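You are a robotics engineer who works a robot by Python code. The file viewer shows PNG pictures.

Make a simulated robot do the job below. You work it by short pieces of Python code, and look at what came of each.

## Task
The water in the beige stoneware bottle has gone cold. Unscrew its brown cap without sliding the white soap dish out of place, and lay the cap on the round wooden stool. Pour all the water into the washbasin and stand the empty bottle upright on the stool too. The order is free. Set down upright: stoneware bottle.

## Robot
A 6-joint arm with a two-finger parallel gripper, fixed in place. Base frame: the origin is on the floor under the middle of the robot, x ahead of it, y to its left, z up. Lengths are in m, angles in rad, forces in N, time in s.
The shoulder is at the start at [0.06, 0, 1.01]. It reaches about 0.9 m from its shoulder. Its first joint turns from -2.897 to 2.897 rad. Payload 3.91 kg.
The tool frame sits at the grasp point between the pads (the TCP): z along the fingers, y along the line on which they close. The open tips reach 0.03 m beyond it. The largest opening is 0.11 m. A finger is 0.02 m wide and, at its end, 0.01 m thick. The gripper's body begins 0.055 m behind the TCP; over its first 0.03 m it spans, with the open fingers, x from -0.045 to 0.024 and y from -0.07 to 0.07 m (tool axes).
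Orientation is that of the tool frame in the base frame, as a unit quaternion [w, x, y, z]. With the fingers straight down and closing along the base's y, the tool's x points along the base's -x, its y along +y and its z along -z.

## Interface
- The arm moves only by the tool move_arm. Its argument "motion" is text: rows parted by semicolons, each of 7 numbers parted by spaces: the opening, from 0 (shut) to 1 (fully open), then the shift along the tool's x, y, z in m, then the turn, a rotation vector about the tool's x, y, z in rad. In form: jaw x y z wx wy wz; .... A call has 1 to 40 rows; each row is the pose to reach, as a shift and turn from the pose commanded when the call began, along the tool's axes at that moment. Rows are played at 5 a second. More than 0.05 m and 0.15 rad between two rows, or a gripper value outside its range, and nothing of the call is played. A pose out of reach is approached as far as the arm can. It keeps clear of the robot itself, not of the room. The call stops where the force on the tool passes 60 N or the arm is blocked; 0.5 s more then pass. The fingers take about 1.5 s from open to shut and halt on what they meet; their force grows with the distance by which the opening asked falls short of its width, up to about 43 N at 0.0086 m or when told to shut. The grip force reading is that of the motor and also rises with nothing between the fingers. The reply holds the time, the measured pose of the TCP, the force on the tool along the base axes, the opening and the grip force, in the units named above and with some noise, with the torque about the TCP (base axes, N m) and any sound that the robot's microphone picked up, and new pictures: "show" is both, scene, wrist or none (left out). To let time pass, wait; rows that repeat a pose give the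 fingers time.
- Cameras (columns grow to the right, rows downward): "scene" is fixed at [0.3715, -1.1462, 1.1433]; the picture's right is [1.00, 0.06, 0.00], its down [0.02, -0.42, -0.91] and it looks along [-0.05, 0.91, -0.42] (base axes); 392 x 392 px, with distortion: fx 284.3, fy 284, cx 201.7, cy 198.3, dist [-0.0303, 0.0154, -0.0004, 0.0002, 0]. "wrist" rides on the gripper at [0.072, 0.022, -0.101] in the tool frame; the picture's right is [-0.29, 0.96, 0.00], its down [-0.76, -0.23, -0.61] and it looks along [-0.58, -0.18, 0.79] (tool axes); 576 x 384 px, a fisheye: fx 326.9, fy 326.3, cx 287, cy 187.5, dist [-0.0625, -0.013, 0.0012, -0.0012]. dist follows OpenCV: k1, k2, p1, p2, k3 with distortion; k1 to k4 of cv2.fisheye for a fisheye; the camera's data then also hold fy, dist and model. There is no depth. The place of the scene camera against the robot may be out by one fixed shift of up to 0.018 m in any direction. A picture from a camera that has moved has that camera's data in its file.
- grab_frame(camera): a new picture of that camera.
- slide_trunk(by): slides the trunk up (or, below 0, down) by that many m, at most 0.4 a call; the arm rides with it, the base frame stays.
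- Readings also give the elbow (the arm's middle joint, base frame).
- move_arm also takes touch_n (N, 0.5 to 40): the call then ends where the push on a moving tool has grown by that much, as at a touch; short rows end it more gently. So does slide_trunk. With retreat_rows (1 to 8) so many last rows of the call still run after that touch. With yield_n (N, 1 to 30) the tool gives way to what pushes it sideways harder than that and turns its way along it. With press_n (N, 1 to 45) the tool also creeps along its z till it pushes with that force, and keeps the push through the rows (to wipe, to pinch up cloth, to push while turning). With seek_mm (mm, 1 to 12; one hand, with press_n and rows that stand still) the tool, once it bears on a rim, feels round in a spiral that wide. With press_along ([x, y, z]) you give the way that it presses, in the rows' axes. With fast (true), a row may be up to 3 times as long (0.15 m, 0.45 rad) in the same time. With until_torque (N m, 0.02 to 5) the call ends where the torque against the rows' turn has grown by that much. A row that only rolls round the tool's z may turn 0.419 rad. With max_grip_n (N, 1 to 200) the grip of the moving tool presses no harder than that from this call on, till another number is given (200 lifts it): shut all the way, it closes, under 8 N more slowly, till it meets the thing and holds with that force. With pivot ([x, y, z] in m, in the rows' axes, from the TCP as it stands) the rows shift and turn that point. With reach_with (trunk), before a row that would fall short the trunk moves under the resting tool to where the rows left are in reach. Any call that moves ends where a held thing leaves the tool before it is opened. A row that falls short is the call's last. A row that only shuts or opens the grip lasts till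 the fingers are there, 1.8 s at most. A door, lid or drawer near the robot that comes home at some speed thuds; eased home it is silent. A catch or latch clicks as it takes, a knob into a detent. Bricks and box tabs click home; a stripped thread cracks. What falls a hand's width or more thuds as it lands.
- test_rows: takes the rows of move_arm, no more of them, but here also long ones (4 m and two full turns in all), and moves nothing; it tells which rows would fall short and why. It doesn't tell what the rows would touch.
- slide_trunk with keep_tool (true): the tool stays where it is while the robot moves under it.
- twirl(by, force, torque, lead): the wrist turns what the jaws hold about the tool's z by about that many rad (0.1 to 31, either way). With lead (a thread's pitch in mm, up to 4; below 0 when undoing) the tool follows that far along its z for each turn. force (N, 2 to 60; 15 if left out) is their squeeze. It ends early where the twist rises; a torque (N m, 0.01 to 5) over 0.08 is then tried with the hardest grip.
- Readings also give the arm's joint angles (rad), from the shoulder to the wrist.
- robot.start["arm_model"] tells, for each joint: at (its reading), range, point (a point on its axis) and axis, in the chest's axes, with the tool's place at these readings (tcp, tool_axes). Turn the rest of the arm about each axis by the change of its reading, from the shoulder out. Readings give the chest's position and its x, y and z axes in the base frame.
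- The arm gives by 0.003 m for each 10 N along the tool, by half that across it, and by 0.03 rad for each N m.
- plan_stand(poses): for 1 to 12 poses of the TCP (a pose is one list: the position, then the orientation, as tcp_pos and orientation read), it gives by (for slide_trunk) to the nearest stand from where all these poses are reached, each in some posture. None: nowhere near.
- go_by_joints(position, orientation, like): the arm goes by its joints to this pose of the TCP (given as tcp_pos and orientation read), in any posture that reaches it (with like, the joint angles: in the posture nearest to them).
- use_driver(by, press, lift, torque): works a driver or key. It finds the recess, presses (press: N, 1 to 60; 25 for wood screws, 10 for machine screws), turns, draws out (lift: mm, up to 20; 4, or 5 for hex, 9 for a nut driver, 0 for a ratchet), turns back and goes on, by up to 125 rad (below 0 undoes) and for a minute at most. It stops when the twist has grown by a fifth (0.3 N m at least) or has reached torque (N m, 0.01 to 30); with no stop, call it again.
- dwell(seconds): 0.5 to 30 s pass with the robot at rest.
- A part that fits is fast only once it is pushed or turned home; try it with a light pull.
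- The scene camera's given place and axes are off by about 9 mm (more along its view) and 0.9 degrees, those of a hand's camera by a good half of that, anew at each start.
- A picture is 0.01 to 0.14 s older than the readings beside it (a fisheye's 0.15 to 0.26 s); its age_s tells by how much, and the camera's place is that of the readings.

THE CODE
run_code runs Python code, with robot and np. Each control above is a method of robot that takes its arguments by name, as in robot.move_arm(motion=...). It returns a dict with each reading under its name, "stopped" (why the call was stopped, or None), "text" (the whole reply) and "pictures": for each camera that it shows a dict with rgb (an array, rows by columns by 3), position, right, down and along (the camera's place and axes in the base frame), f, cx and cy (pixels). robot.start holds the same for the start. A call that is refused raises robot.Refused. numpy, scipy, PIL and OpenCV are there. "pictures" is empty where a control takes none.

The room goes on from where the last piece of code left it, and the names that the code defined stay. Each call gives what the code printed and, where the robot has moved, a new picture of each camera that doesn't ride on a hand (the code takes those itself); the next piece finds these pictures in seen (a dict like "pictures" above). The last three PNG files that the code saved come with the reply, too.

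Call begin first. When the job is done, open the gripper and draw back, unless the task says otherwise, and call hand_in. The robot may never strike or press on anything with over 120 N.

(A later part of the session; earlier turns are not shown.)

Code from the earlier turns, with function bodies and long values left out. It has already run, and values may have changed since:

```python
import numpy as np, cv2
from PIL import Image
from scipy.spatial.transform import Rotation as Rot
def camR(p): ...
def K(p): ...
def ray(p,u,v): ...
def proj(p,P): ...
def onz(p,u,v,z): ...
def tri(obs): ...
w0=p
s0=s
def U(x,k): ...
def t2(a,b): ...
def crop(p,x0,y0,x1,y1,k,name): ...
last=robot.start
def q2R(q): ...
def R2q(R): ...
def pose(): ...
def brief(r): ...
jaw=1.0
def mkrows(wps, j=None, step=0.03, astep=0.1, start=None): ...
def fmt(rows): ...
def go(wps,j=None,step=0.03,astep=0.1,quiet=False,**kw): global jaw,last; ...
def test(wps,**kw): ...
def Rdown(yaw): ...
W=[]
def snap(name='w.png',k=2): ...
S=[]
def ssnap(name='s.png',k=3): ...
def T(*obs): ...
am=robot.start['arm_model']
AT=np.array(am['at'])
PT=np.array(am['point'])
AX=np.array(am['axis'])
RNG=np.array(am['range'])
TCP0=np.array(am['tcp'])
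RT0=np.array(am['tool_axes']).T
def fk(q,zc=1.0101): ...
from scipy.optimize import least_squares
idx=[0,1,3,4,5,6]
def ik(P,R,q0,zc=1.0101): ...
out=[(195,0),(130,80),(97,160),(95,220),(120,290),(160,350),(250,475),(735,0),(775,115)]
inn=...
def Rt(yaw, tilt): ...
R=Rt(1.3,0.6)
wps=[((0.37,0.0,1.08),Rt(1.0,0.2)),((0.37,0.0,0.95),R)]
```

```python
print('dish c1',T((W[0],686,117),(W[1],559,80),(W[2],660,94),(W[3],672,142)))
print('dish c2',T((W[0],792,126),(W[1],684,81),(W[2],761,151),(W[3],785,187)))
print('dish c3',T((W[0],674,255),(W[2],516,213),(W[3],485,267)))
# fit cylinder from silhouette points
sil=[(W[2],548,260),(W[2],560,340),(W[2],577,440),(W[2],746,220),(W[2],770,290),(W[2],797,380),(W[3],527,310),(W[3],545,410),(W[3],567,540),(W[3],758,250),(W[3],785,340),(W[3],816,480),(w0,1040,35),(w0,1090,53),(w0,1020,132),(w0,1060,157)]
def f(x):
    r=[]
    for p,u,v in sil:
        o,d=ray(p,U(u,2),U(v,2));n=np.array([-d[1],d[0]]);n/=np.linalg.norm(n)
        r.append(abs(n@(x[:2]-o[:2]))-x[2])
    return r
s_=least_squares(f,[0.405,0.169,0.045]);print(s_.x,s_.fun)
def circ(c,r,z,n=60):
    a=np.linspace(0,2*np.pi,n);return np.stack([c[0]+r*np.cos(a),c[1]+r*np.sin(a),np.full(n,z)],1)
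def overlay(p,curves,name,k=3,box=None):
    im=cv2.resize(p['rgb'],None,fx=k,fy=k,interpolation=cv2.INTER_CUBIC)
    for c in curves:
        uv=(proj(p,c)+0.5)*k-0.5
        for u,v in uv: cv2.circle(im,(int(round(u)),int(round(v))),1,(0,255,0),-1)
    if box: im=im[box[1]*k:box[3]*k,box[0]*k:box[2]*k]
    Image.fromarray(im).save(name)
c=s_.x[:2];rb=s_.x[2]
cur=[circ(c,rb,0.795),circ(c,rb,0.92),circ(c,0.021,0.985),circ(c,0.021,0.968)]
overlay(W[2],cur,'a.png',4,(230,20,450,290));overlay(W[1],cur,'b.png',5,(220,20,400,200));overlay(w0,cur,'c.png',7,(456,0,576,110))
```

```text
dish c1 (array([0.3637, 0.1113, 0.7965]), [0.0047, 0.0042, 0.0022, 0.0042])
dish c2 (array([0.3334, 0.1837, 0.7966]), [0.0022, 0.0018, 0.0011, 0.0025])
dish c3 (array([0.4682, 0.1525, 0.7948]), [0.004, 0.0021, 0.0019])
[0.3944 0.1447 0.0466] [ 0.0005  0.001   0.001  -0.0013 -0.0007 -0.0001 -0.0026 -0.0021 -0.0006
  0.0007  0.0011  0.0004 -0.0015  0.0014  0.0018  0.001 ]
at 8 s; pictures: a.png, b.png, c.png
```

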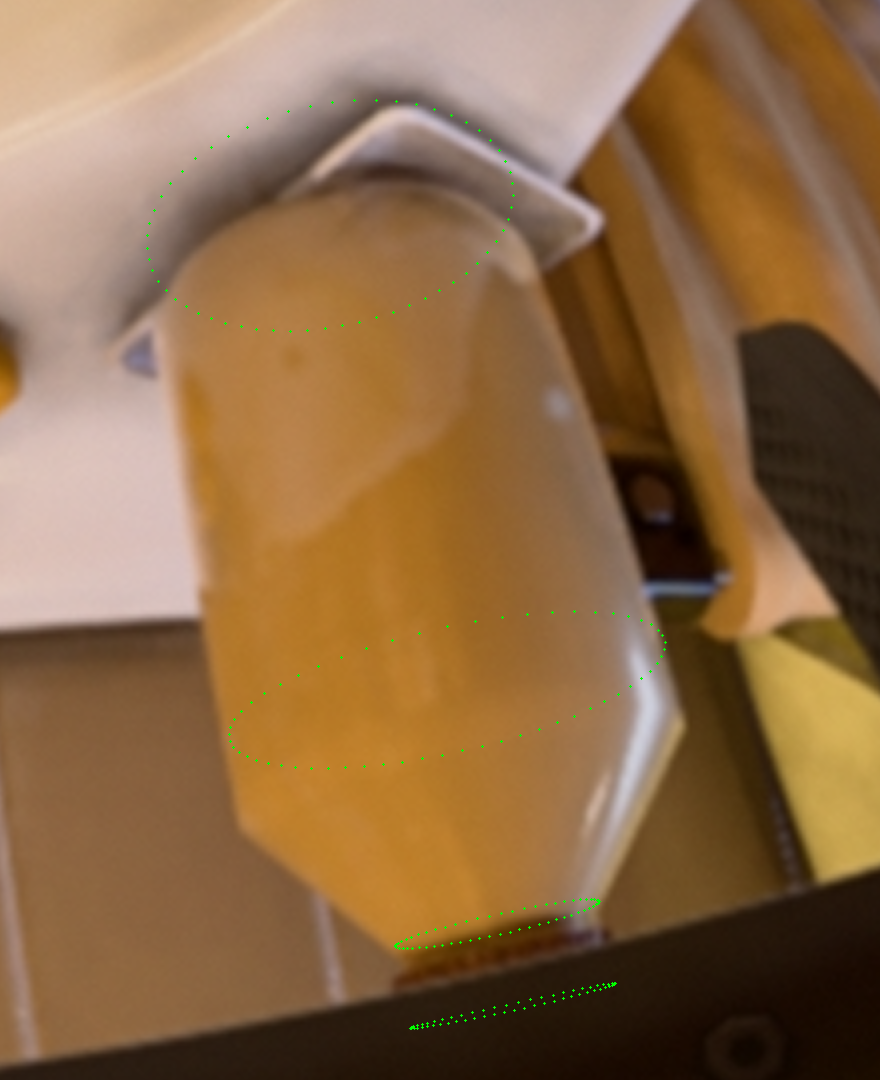

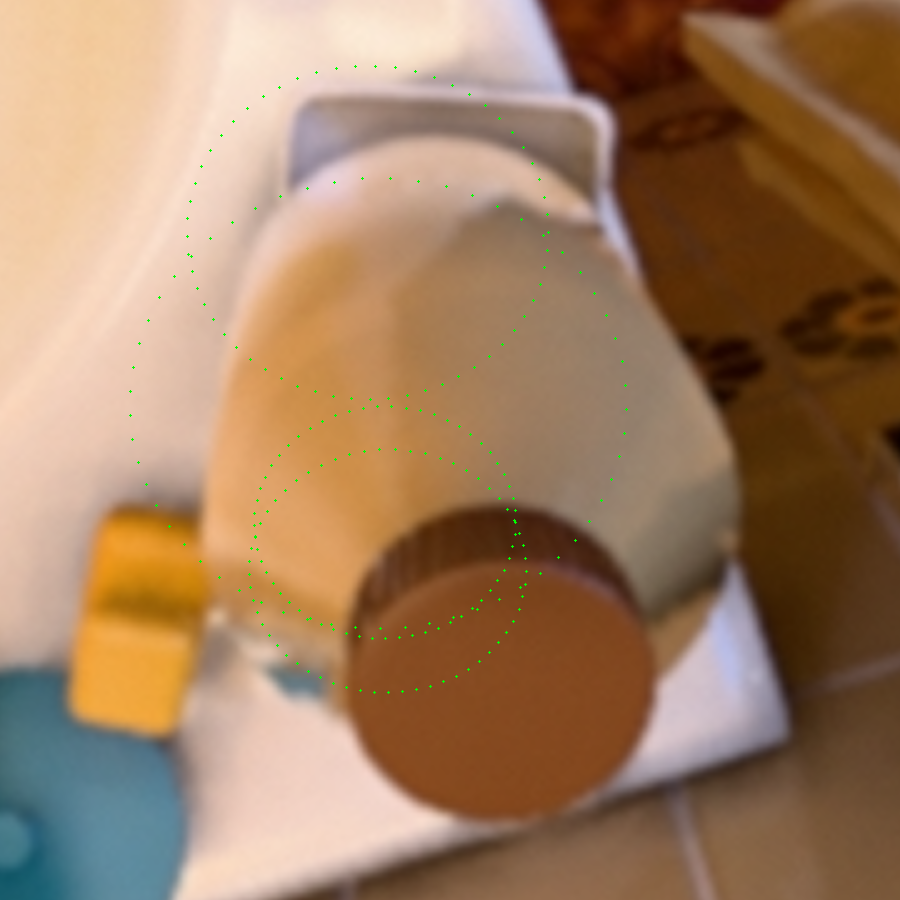

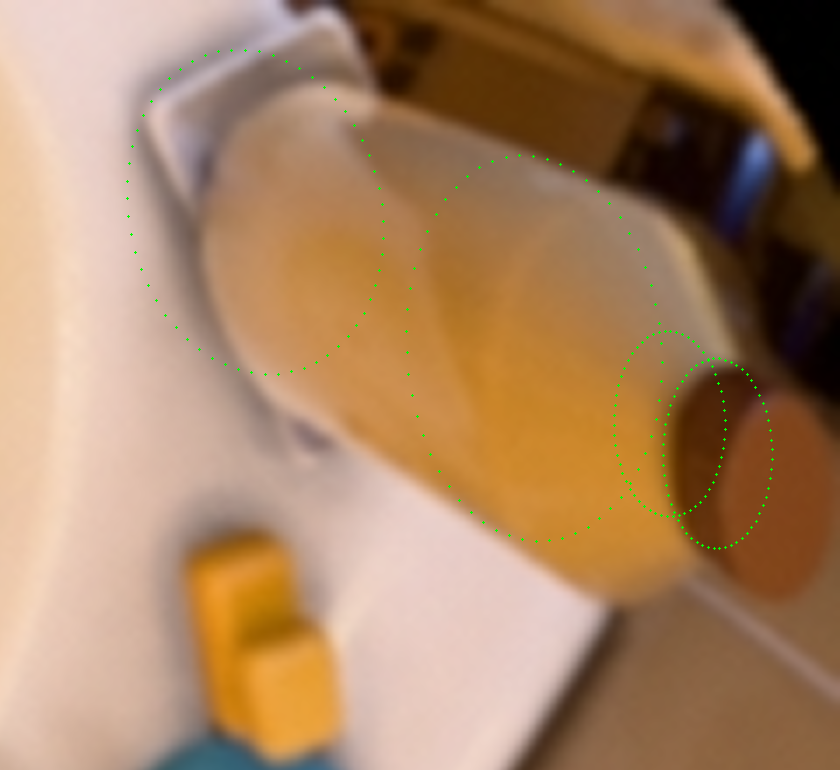

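```python
go([((0.37,0.0,0.95),Rt(1.3,0.6)),((0.37,0.02,1.08),Rt(1.0,0.2)),((0.405,0.169,1.08),Rdown(0.7))])
POS={}
def snap2(name):
    robot.dwell(seconds=0.5)
    p=snap(name);return p
ims=[]
for yaw in (0.7,1.7,-0.4,-1.2):
    go([((0.405,0.169,1.07),Rdown(yaw))],astep=0.14);ims.append(snap2('t.png')['rgb'])
Image.fromarray(np.vstack([np.hstack(ims[:2]),np.hstack(ims[2:])])).save('m.png')
```

```text
t 11.0 pos [0.4056, 0.1709, 1.0818] q [-0.001, -0.343, 0.939, -0.001] F [-0.7, 0.0, -0.2] T [-0.03, 0.03, 0.0] w 0.1102 gf 0.0 stop None
   J [-0.461, 0.243, 0.0, 1.489, -0.002, 1.412, -0.241] elb [0.1137, 0.0244, 1.3697] trunk [-0.45, 0.14]
   >> joints allow a turn about the tool's z of: [3.142, -2.618]
t 11.6 pos [0.4053, 0.1681, 1.071] q [0.0, -0.344, 0.939, 0.002] F [0.1, -0.6, -0.4] T [0.0, 0.0, -0.02] w 0.1102 gf 0.1 stop None
   J [-0.452, 0.246, 0.0, 1.52, 0.002, 1.377, -0.251] elb [0.1137, 0.0277, 1.372] trunk [-0.45, 0.14]
   >> joints allow a turn about the tool's z of: [3.142, -2.618]
W 4 [0.3364 0.1379 1.1732]
t 14.0 pos [0.4036, 0.167, 1.0699] q [0.001, 0.75, -0.661, 0.0] F [0.1, 0.6, 0.7] T [0.0, -0.01, 0.0] w 0.1102 gf 0.0 stop None
   J [-0.454, 0.243, 0.0, 1.527, 0.0, 1.37, -1.243] elb [0.1159, 0.0258, 1.3713] trunk [-0.45, 0.14]
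   >> joints allow a turn about the tool's z of: [4.189, -1.745]
W 5 [0.3915 0.0943 1.1716]
t 17.9 pos [0.4048, 0.1715, 1.0693] q [0.003, 0.198, 0.98, 0.0] F [0.9, -0.4, 0.1] T [0.0, 0.0, 0.0] w 0.1102 gf 0.2 stop None
   J [-0.459, 0.246, 0.0, 1.524, -0.003, 1.367, 0.859] elb [0.1122, 0.0281, 1.3657] trunk [-0.45, 0.14]
   >> joints allow a turn about the tool's z of: [2.094, -3.84]
W 6 [0.3473 0.2181 1.1696]
t 20.1 pos [0.4061, 0.1681, 1.0699] q [0.001, 0.567, 0.824, 0.002] F [0.2, 0.8, 0.2] T [0.01, 0.0, -0.01] w 0.1102 gf 0.1 stop None
   J [-0.452, 0.244, 0.0, 1.522, 0.002, 1.372, 1.656] elb [0.1122, 0.0281, 1.3657] trunk [-0.45, 0.14]
   >> joints allow a turn about the tool's z of: [1.222, -4.538]
W 7 [0.4001 0.2426 1.1706]
at 21 s; pictures: scene, t.png, m.png
```

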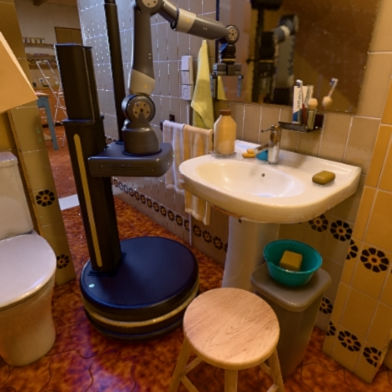

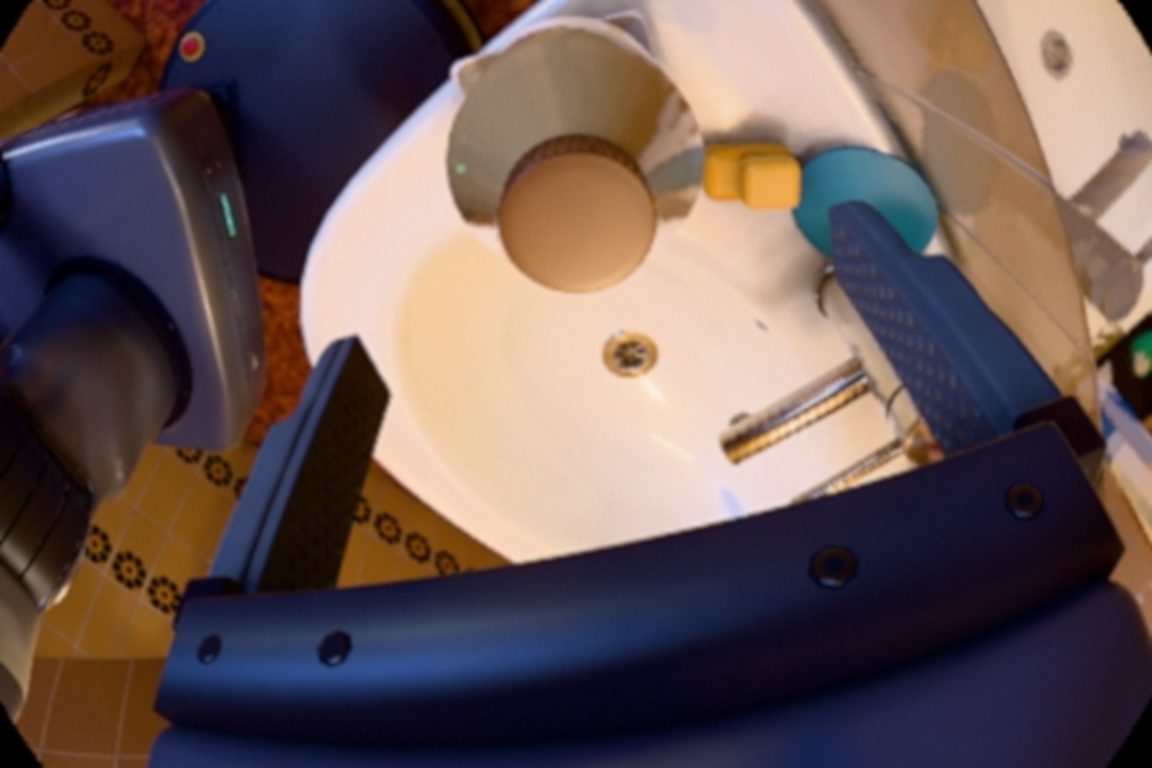

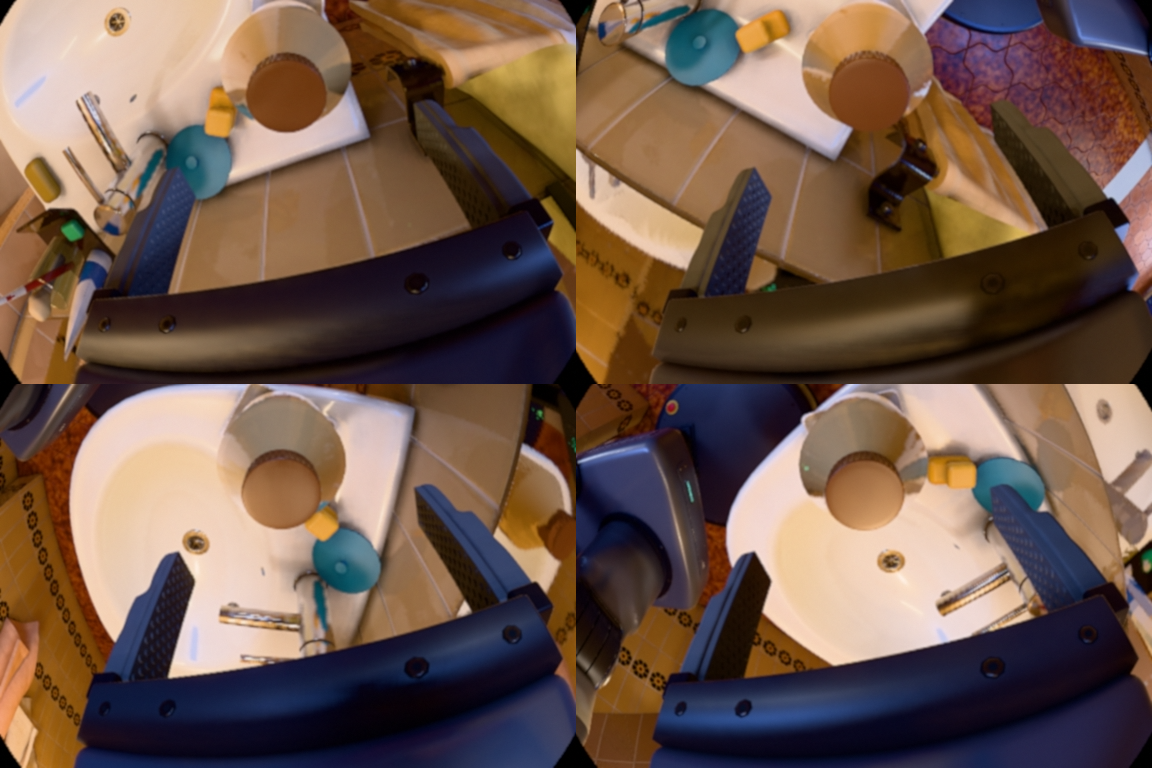

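```python
h=lambda u,v:(U(u,2),U(v,2))
g=lambda u,v:(u-0.5,v-0.5)
obs={
'cap':[(w0,h(1135,141)),(W[0],h(807,331)),(W[1],h(641,316)),(W[4],g(287,97)),(W[5],g(294,96.5)),(W[6],g(281.5,109.5)),(W[7],h(577,222))],
'drain':[(w0,h(719,143)),(W[0],h(394,107)),(W[1],h(283,96)),(W[4],g(117.5,21.5)),(W[6],g(196,157.5)),(W[7],h(630,354))],
'blue':[(w0,h(987,262)),(W[0],h(569,374)),(W[1],h(442,375)),(W[2],h(313,327)),(W[3],h(262,397)),(W[4],g(191,162.5)),(W[5],g(123.5,42.5)),(W[6],g(342,184.5))],
'over':[(W[0],h(448,259)),(W[1],h(325,250)),(W[2],h(178,122)),(W[3],h(76,190)),(W[4],g(133,98)),(W[6],g(263,187.5)),(W[7],h(761,324))],
'corner':[(W[1],h(756,336)),(W[4],g(370,137)),(W[5],g(262,160)),(W[6],g(415,24.5))],
'd2':[(W[0],h(792,126)),(W[1],h(684,81)),(W[2],h(761,151)),(W[3],h(785,187)),(W[7],h(452,68))],
}
def corr(p,x):
    q=dict(p);R=camR(p);q['position']=np.array(p['position'])+R@x[:3];R2=R@Rot.from_rotvec(x[3:6]).as_matrix()
    q['right'],q['down'],q['along']=R2.T;return q
names=list(obs);X0=[tri([(p,*uv) for p,uv in obs[n]])[0] for n in names]
def f(x):
    r=[]
    for i,n in enumerate(names):
        for p,uv in obs[n]: r+=list(proj(corr(p,x),x[6+3*i:9+3*i])[0]-uv)
    return np.r_[r,x[:3]/0.004,x[3:6]/0.008]
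x0=np.r_[np.zeros(6),np.ravel(X0)];print('rms0',np.sqrt(np.mean(f(x0)**2)))
s_=least_squares(f,x0,loss='soft_l1');CX=s_.x[:6];print(CX,'rms',np.sqrt(np.mean(s_.fun**2)))
for i,n in enumerate(names):print(n,X0[i],s_.x[6+3*i:9+3*i])
print(np.round(s_.fun,1))
C=lambda p:corr(p,CX)
cap=s_.x[6:9].copy()
cur=[circ(cap,0.048,0.80),circ(cap,0.048,0.938),circ(cap,0.0225,cap[2]),circ(cap,0.0225,cap[2]-0.016)]
overlay(C(W[2]),cur,'a.png',4,(230,20,450,290));overlay(C(W[1]),cur,'b.png',5,(220,20,400,200));overlay(C(W[5]),cur,'c.png',6,(210,0,380,150))
```

```text
rms0 1.6099530281252243
[-0.0044 -0.0004  0.0027  0.0084  0.0043  0.0081] rms 0.8361179610442145
cap [0.4033 0.1655 0.9905] [0.4032 0.1636 0.9882]
drain [ 0.4811 -0.1127  0.6639] [ 0.4781 -0.1132  0.6574]
blue [0.5884 0.1123 0.8293] [0.5873 0.1098 0.8252]
over [ 0.5672 -0.0123  0.7529] [ 0.5646 -0.0134  0.7491]
corner [0.4582 0.295  0.8492] [0.4611 0.2972 0.8369]
d2 [0.3337 0.18   0.7998] [0.3338 0.1799 0.7958]
[-0.4  0.3  1.9  0.1 -1.1 -0.7  0.6  0.6 -0.6 -0.2  0.2 -0.1 -0.7  0.2
 -0.5 -0.   1.4  0.5 -0.6 -1.   0.8  0.   0.6  0.5 -0.1  0.7 -1.6  0.1
  0.6  0.4 -1.2 -1.   0.2 -0.7 -0.2  1.5  1.1  0.2 -0.4 -0.1  0.2 -0.4
  0.6 -0.3 -1.4 -0.7  0.7 -1.7 -0.4  0.7  0.6  0.4  0.9  0.1  0.3  0.5
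 -0.5 -1.9  0.9 -0.3 -0.5  1.7 -0.3  0.7  0.   0.4 -2.1 -0.6  0.4 -1.5
 -0.1  1.1  0.  -1.9 -1.1 -0.1  0.7  1.1  0.5  1. ]
at 21 s; pictures: a.png, b.png, c.png
```

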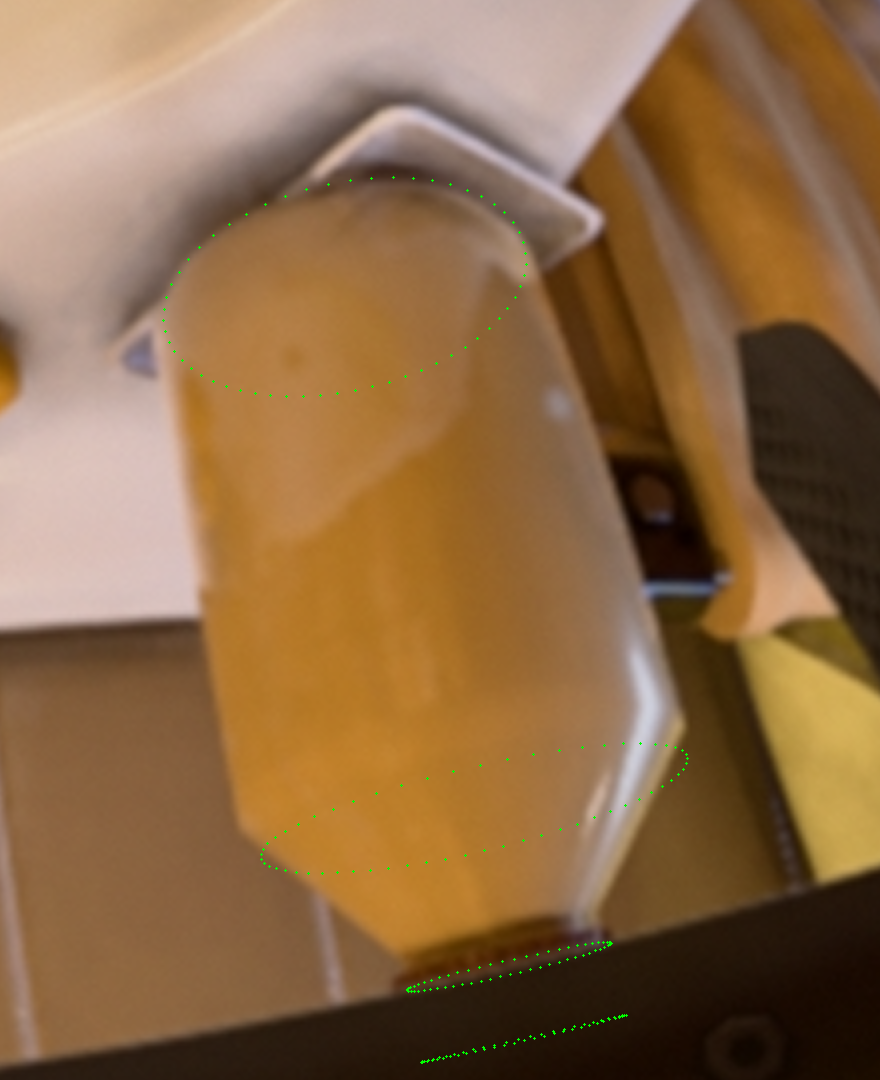

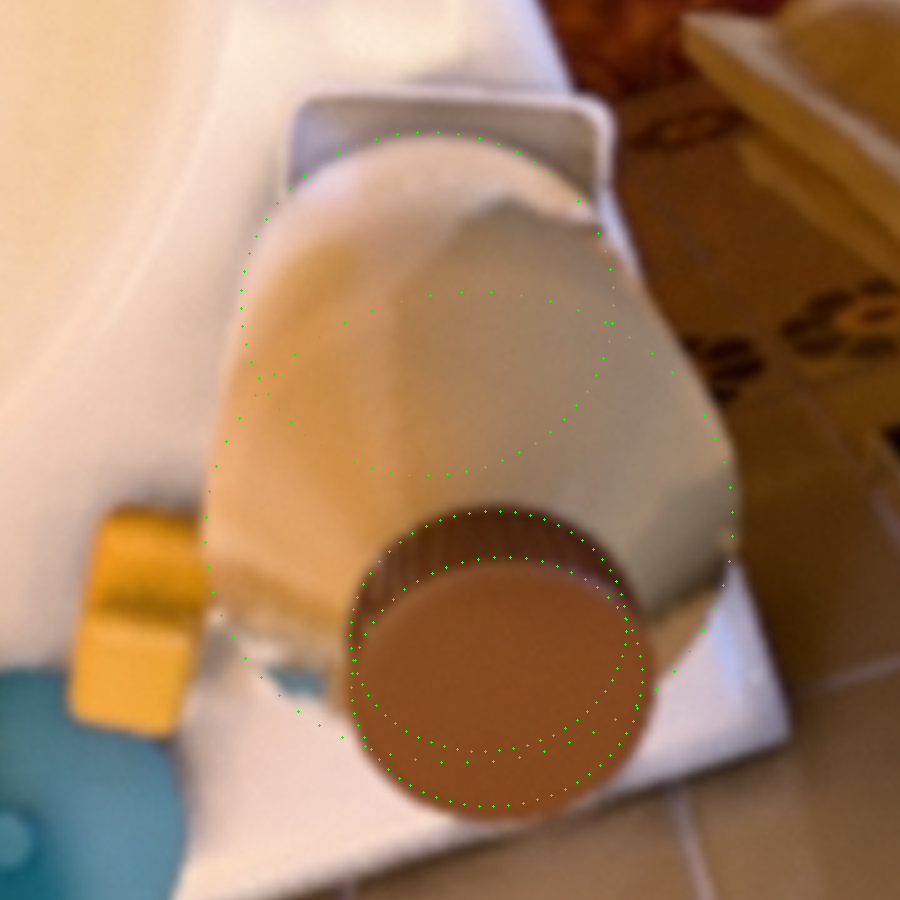

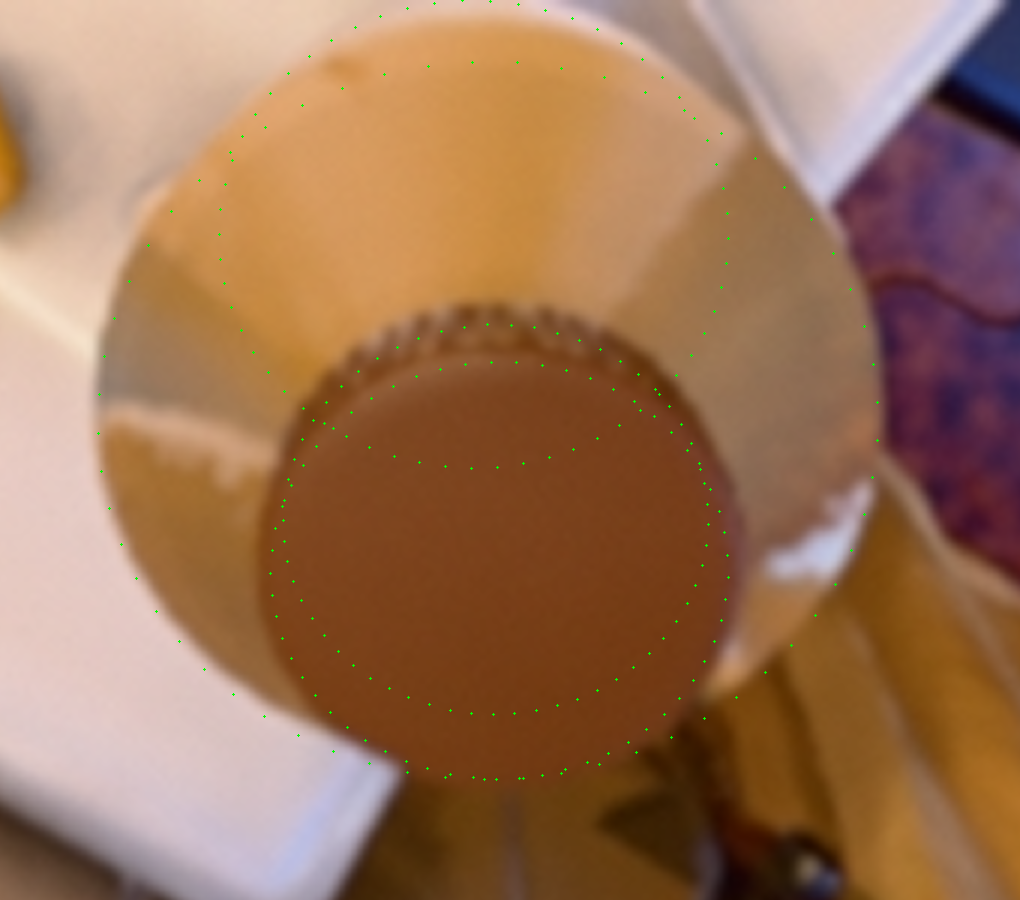

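```python
go([((0.38,0.05,1.1),Rdown(-0.9)),((0.36,-0.3,1.05),Rdown(-0.9)),((0.36,-0.48,0.95),Rdown(-0.9))],step=0.04);snap2('w1.png')
go([((0.40,-0.54,0.78),Rdown(-0.9))]);snap2('w2.png')
```

```text
t 25.5 pos [0.3604, -0.4808, 0.9495] q [-0.003, 0.434, 0.901, 0.002] F [0.2, -0.6, 0.5] T [0.01, 0.0, 0.0] w 0.1102 gf 0.1 stop None
   J [1.012, 0.843, 0.0, 0.998, -0.002, 1.306, -0.117] elb [0.1919, -0.2147, 1.2778] trunk [-0.45, 0.14]
   >> joints allow a turn about the tool's z of: [2.967, -2.793]
W 8 [ 0.3318 -0.4128  1.0521]
t 27.9 pos [0.3983, -0.5399, 0.7784] q [-0.003, 0.433, 0.901, -0.001] F [0.5, 0.8, 0.7] T [-0.02, 0.01, 0.0] w 0.1102 gf 0.1 stop None
   J [1.011, 1.278, 0.0, 0.696, -0.005, 1.171, -0.113] elb [0.2434, -0.2878, 1.146] trunk [-0.45, 0.14]
   >> joints allow a turn about the tool's z of: [2.967, -2.793]
W 9 [ 0.3714 -0.4696  0.8803]
at 28 s; pictures: scene, w1.png, w2.png
```

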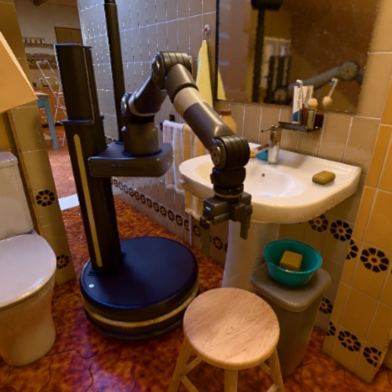

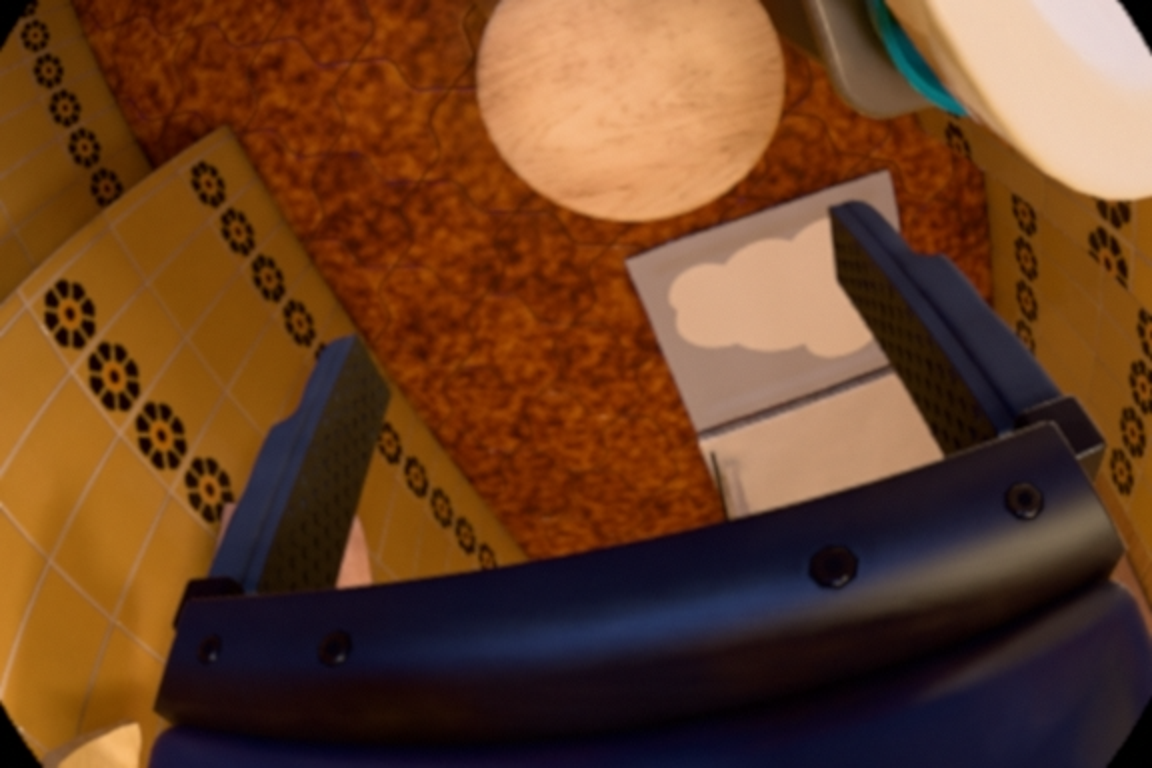

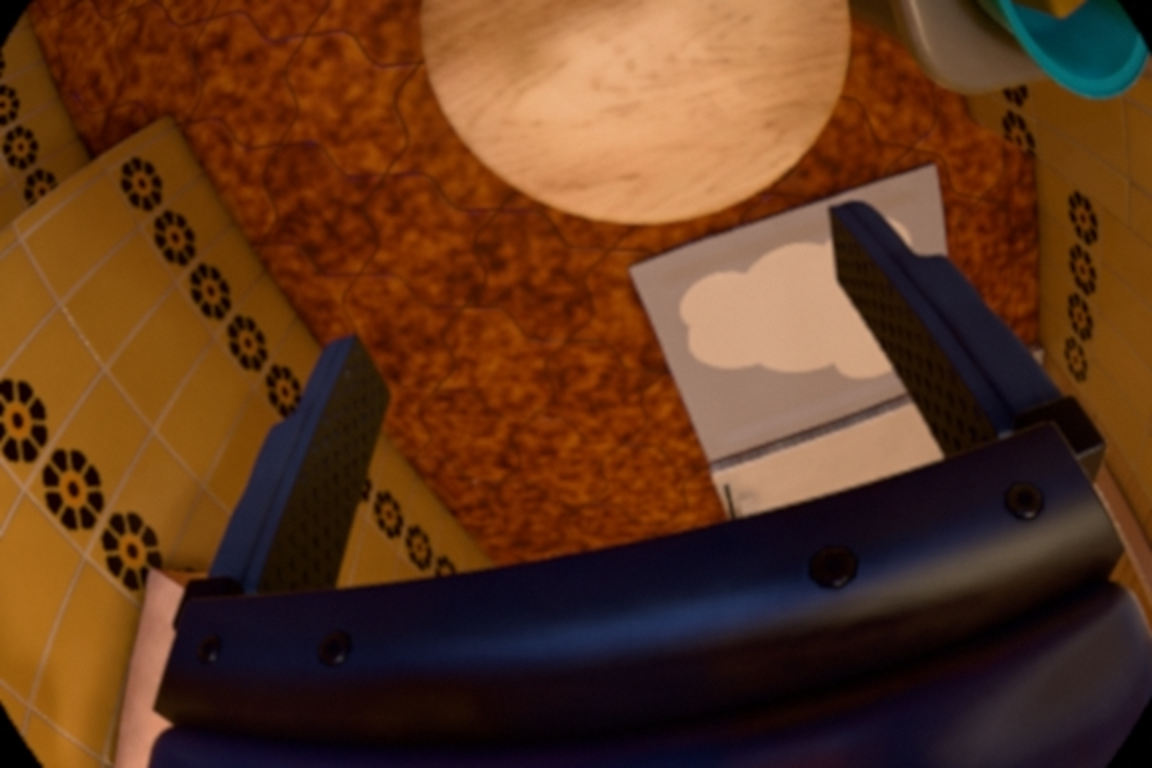

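```python
pts=[(w0,[(310,145),(410,45),(511,140),(410,239),(340,73),(483,73),(482,210),(338,210)]),(W[8],[(497,5),(477,80),(500,155),(560,205),(635,221),(715,198),(768,140),(785,75),(765,5)]),(W[9],[(421,20),(440,105),(500,180),(570,213),(645,224),(740,200),(815,140),(848,60)])]
def f(x):
    return [np.linalg.norm(onz(C(p),*h(u,v),x[2])[:2]-x[:2])-x[3] for p,l in pts for u,v in l]
s_=least_squares(f,[0.43,-0.5,0.42,0.15]);print(s_.x,np.round(s_.fun,4));stool=s_.x.copy()
print([onz(C(W[8]),*h(u,v),0) for u,v in [(227,127),(527,560),(80,10),(150,165)]])
print('bin',T((C(W[8]),880,118),(C(W[9]),965,93)))
print('towel',T((C(W[8]),228,505),(C(W[9]),150,570)))
print('basin edge',[onz(C(W[8]),*h(u,v),0.76) for u,v in [(890,10),(950,95),(1020,160),(1100,197)]])
```

```text
[ 0.4267 -0.4962  0.4336  0.1492] [-0.0025 -0.0009 -0.0003 -0.0006 -0.0023  0.0018 -0.0012 -0.0002  0.001
  0.0008  0.003   0.0023  0.0013 -0.0003 -0.0033 -0.0015  0.0008 -0.0011
 -0.0013  0.0006 -0.0008  0.0001 -0.0001  0.0021  0.0026]
[array([-0.1713, -0.8451,  0.    ]), array([ 0.7287, -1.7518,  0.    ]), array([-0.639 , -0.6481,  0.    ]), array([-0.3478, -0.9613,  0.    ])]
bin (array([ 0.6609, -0.4145,  0.4548]), [0.0006, 0.0006])
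towel (array([ 0.1248, -1.1099,  0.56  ]), [0.0, 0.0])
basin edge [array([ 0.4686, -0.3616,  0.76  ]), array([ 0.5212, -0.3814,  0.76  ]), array([ 0.5862, -0.3848,  0.76  ]), array([ 0.669 , -0.3618,  0.76  ])]
at 28 s; pictures: none, as the robot has not moved
```

```python
go([((0.36,-0.48,0.95),Rdown(-0.9)),((0.36,-0.3,1.08),Rdown(-0.6)),((0.38,0.05,1.1),Rdown(0.1)),((cap[0],cap[1],1.07),Rdown(0.4))],step=0.04)
go([((cap[0],cap[1],1.04),Rdown(0.4),0.15)]*1)
robot.move_arm(motion='0.15 0 0 0 0 0 0; 0.15 0 0 0 0 0 0')
last=robot.dwell(seconds=0.8);brief(last)
p=snap('w1.png')
P,R=pose()
overlay(C(p),[circ(cap,0.024,cap[2]),np.array([P+R@np.array([0,0,z]) for z in np.linspace(0,0.052,10)])],'a.png',3)
```

```text
t 34.0 pos [0.4041, 0.1648, 1.0652] q [0.003, -0.196, 0.981, -0.002] F [-0.2, -0.1, 0.3] T [0.02, 0.01, 0.02] w 0.1102 gf 0.2 stop None
   J [-0.45, 0.239, 0.0, 1.543, -0.005, 1.356, 0.056] elb [0.1106, 0.027, 1.3701] trunk [-0.45, 0.14]
   >> joints allow a turn about the tool's z of: [2.967, -2.967]
t 35.3 pos [0.4041, 0.1652, 1.0393] q [-0.003, -0.2, 0.98, -0.001] F [-0.3, 0.4, 1.1] T [-0.01, -0.02, 0.0] w 0.0168 gf 0.5 stop None
   J [-0.445, 0.269, 0.0, 1.588, 0.0, 1.29, 0.044] elb [0.1199, 0.0268, 1.3676] trunk [-0.45, 0.14]
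   >> joints allow a turn about the tool's z of: [2.967, -2.967]
t 36.6 pos [0.4041, 0.1652, 1.0393] q [-0.003, -0.2, 0.98, -0.001] F [1.1, 0.2, -0.5] T [-0.03, 0.03, 0.01] w 0.0168 gf 0.2 stop None
   J [-0.445, 0.269, 0.0, 1.588, 0.0, 1.292, 0.044] elb [0.1199, 0.0268, 1.3676] trunk [-0.45, 0.14]
   >> mean force: [-0.39, -0.09, 0.06]
W 10 [0.3296 0.1566 1.1423]
at 37 s; pictures: scene, w1.png, a.png
```

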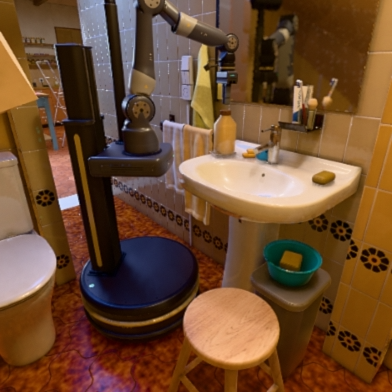

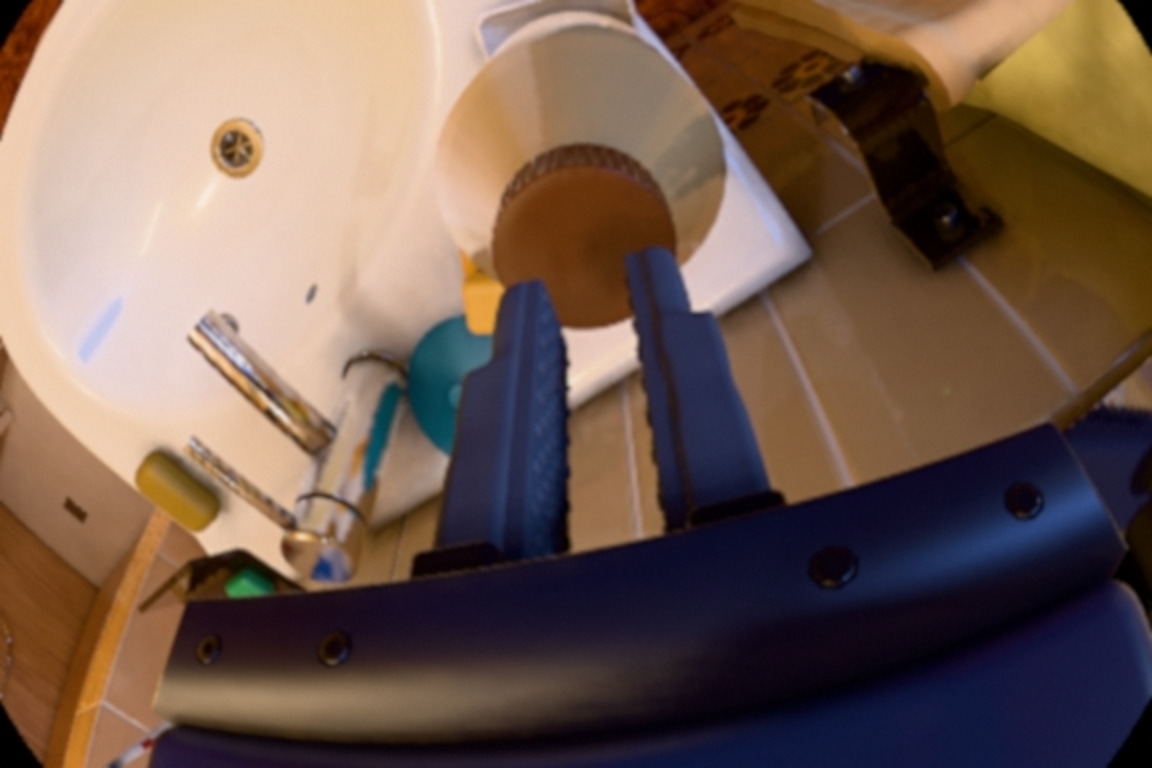

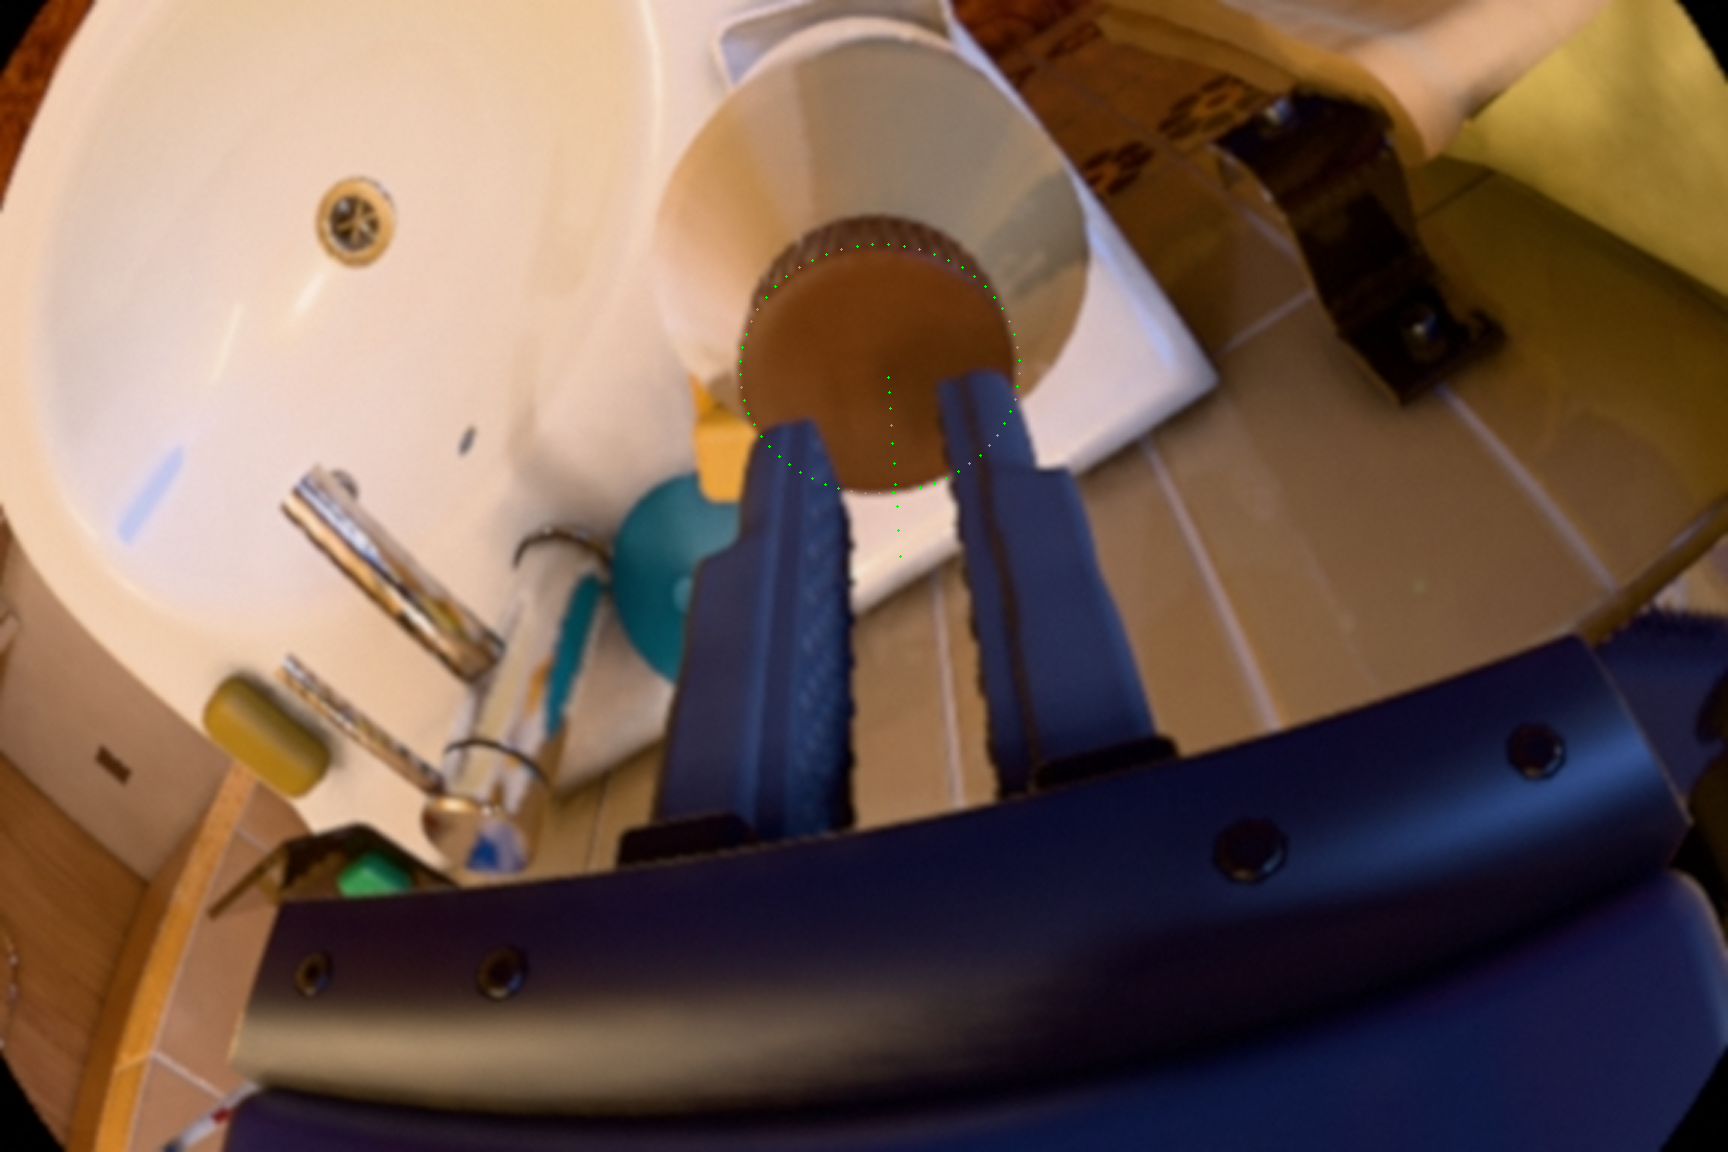

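```python
def rest(s=0.6,quiet=False):
    global last
    last=robot.dwell(seconds=s)
    if not quiet: brief(last)
    return last
go([((cap[0],cap[1],1.008),Rdown(0.4))],step=0.002,touch_n=2.5)
rest()
```

```text
t 40.3 pos [0.4037, 0.1625, 1.0156] q [0.001, -0.199, 0.98, -0.001] F [1.1, 0.0, 1.6] T [0.0, -0.02, -0.01] w 0.0168 gf 0.0 stop stopped in row 16: the force on the tool changed by as much as was asked; the commanded pose now lies on the row's line, as far along as the tool got
   J [-0.44, 0.291, 0.0, 1.641, -0.003, 1.21, 0.04] elb [0.1272, 0.0311, 1.3659] trunk [-0.45, 0.14]
   >> joints allow a turn about the tool's z of: [2.967, -2.967]
   >> stopped in row 16: the force on the tool changed by as much as was asked; the commanded pose now lies on the row's line, as far along as the tool got
t 40.9 pos [0.4036, 0.1626, 1.0155] q [0.002, -0.199, 0.98, -0.001] F [0.7, -1.3, 0.7] T [-0.03, -0.03, 0.03] w 0.0168 gf 0.1 stop None
   J [-0.44, 0.291, 0.0, 1.641, -0.003, 1.21, 0.04] elb [0.1272, 0.0311, 1.3659] trunk [-0.45, 0.14]
   >> mean force: [0.88, -1.12, 1.7]
at 41 s; pictures: scene
```

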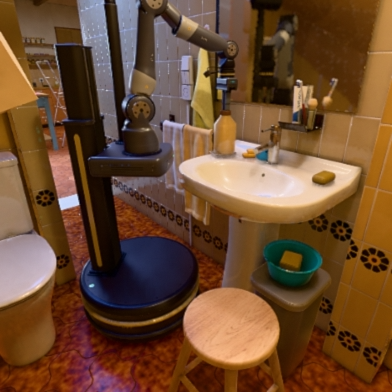

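```python
R=Rdown(0.4)
go([((cap[0],cap[1],1.027),R,0.15),((cap[0],cap[1],1.028),R,0.62),((cap[0],cap[1],1.028),R,0.62)],quiet=True);rest(quiet=True)
go([((cap[0],cap[1],0.9985),R,0.62)],step=0.004,touch_n=4);rest()
p=snap('w1.png')
overlay(C(p),[circ(cap,0.024,0.987)],'a.png',4,(170,30,420,280))
```

```text
t 44.4 pos [0.4034, 0.1638, 0.9998] q [0.0, -0.196, 0.981, -0.002] F [-0.2, 0.3, 0.2] T [-0.02, 0.03, 0.01] w 0.0682 gf 0.0 stop None
   J [-0.443, 0.314, 0.0, 1.667, -0.003, 1.162, 0.049] elb [0.1368, 0.0353, 1.3652] trunk [-0.45, 0.14]
   >> joints allow a turn about the tool's z of: [2.967, -2.967]
t 45.0 pos [0.4033, 0.1637, 1.0] q [0.0, -0.196, 0.981, -0.002] F [0.2, -0.3, -0.3] T [-0.02, 0.03, -0.06] w 0.0682 gf 0.1 stop None
   J [-0.443, 0.312, 0.0, 1.667, -0.003, 1.162, 0.049] elb [0.1325, 0.0354, 1.3672] trunk [-0.45, 0.14]
   >> mean force: [0.25, 0.05, 0.22]
W 11 [0.3301 0.1556 1.0987]
at 45 s; pictures: scene, w1.png, a.png
```

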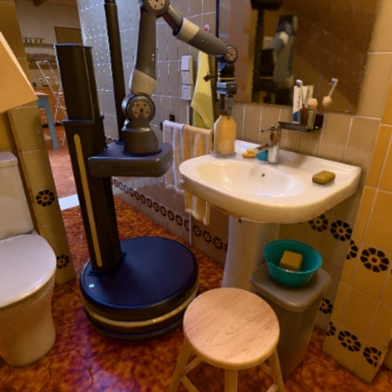

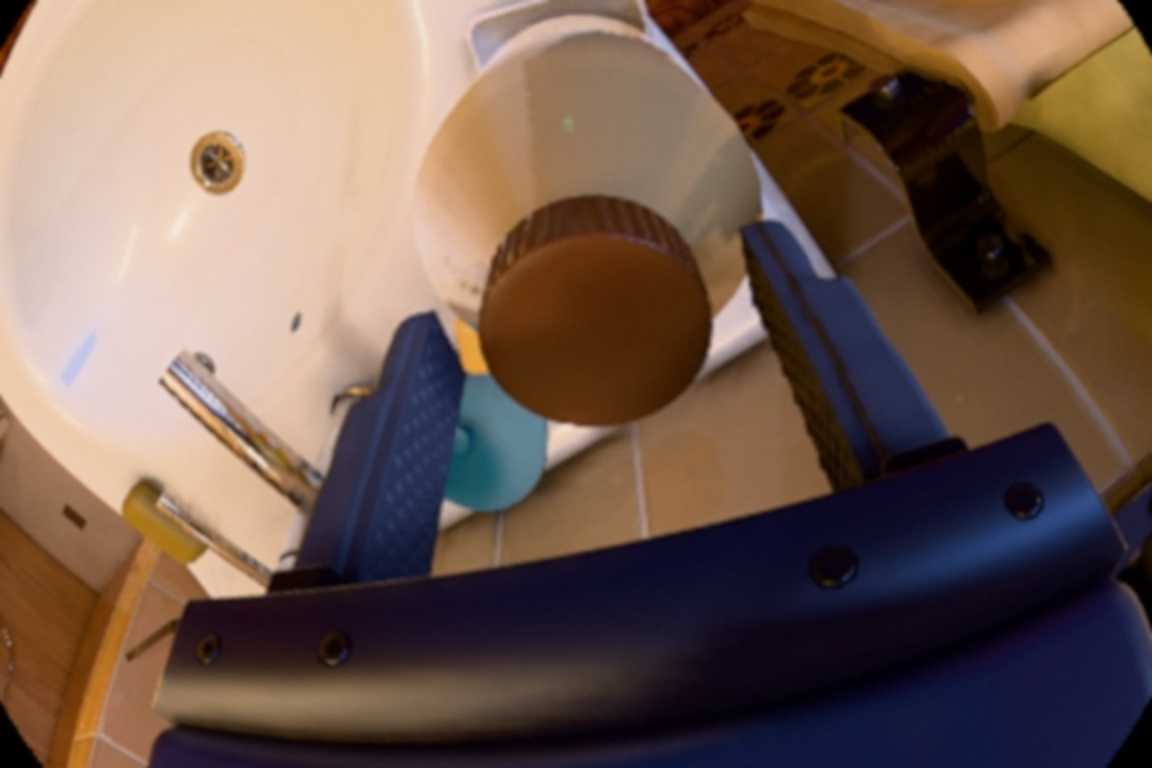

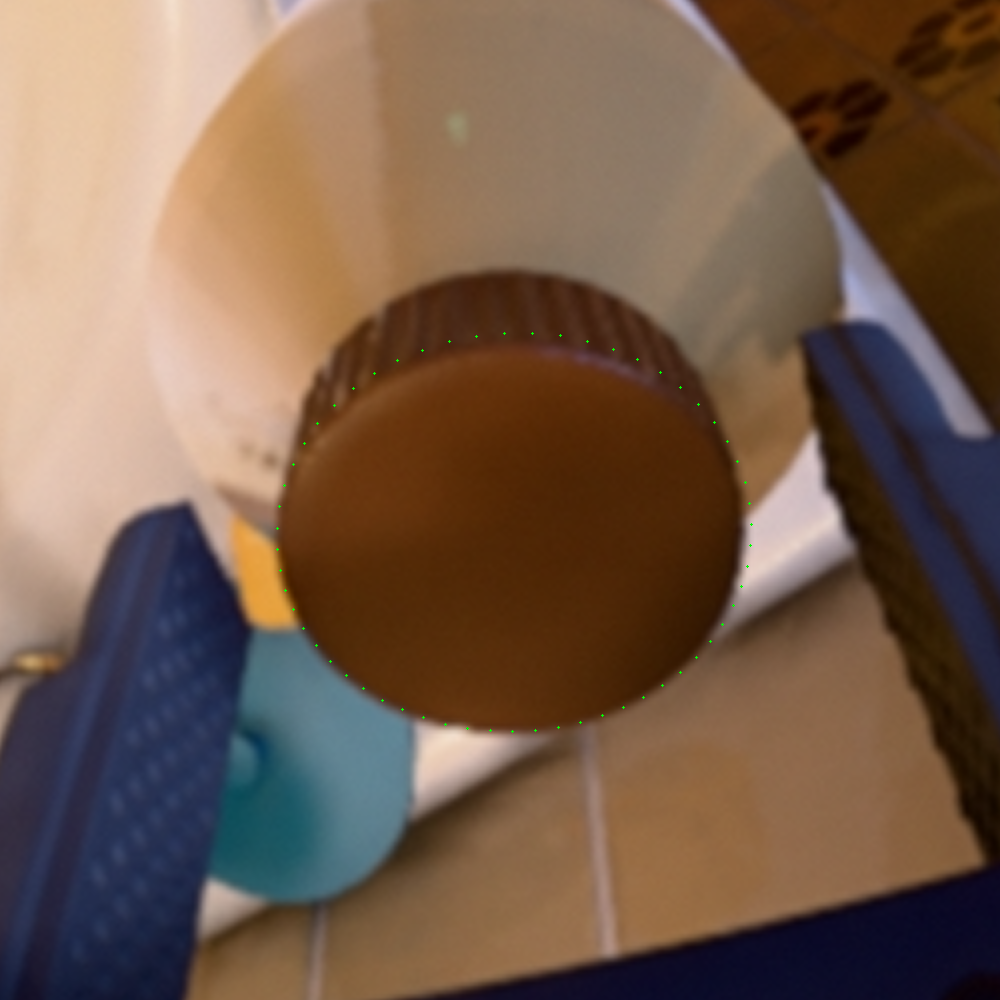

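```python
def rel(rows,quiet=False,**kw):
    global last,jaw
    last=robot.move_arm(motion=fmt(rows),**kw);jaw=rows[-1][0]
    if not quiet: brief(last)
    return last
rel([[0.62,0,0,0.0015,0,0,0]],quiet=True)
rel([[0,0,0,0,0,0,0]]*3,max_grip_n=7);rest()
rel([[0,0,0,0,0,0,0]]*3,max_grip_n=200);rest()
p=snap('w1.png');Wgrasp=p;ssnap();S_before=S[-1]
```

```text
t 48.5 pos [0.4042, 0.163, 0.9963] q [-0.001, -0.196, 0.981, -0.002] F [1.0, 0.9, -0.2] T [0.06, -0.05, -0.04] w 0.047 gf 4.4 stop None
   J [-0.442, 0.312, 0.0, 1.67, -0.002, 1.161, 0.047] elb [0.1376, 0.0341, 1.3657] trunk [-0.45, 0.14]
   >> mean force: [0.31, 0.39, 0.03]
   >> joints allow a turn about the tool's z of: [2.967, -2.967]
t 49.1 pos [0.4041, 0.1629, 0.9963] q [-0.001, -0.196, 0.981, -0.002] F [0.4, 2.3, 0.1] T [0.04, 0.0, -0.06] w 0.047 gf 4.9 stop None
   J [-0.443, 0.312, 0.0, 1.67, -0.002, 1.161, 0.047] elb [0.1354, 0.038, 1.3671] trunk [-0.45, 0.14]
   >> mean force: [1.21, 1.32, 0.17]
t 50.4 pos [0.4039, 0.1628, 0.9963] q [-0.001, -0.194, 0.981, -0.002] F [0.4, 1.1, -3.3] T [0.04, -0.04, -0.06] w 0.0467 gf 39.1 stop None
   J [-0.443, 0.312, 0.0, 1.672, -0.002, 1.161, 0.051] elb [0.1354, 0.038, 1.3671] trunk [-0.45, 0.14]
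   >> mean force: [0.99, 0.81, -0.05]
   >> joints allow a turn about the tool's z of: [2.967, -2.967]
t 51.0 pos [0.4039, 0.1629, 0.9963] q [-0.001, -0.195, 0.981, -0.001] F [0.4, 0.5, -3.4] T [-0.02, -0.03, -0.04] w 0.0467 gf 40.1 stop None
   J [-0.443, 0.312, 0.0, 1.672, -0.002, 1.161, 0.049] elb [0.1354, 0.038, 1.3671] trunk [-0.45, 0.14]
   >> mean force: [0.67, 0.43, -2.77]
W 12 [0.3288 0.1548 1.0993]
at 51 s; pictures: scene, w1.png, s.png
```

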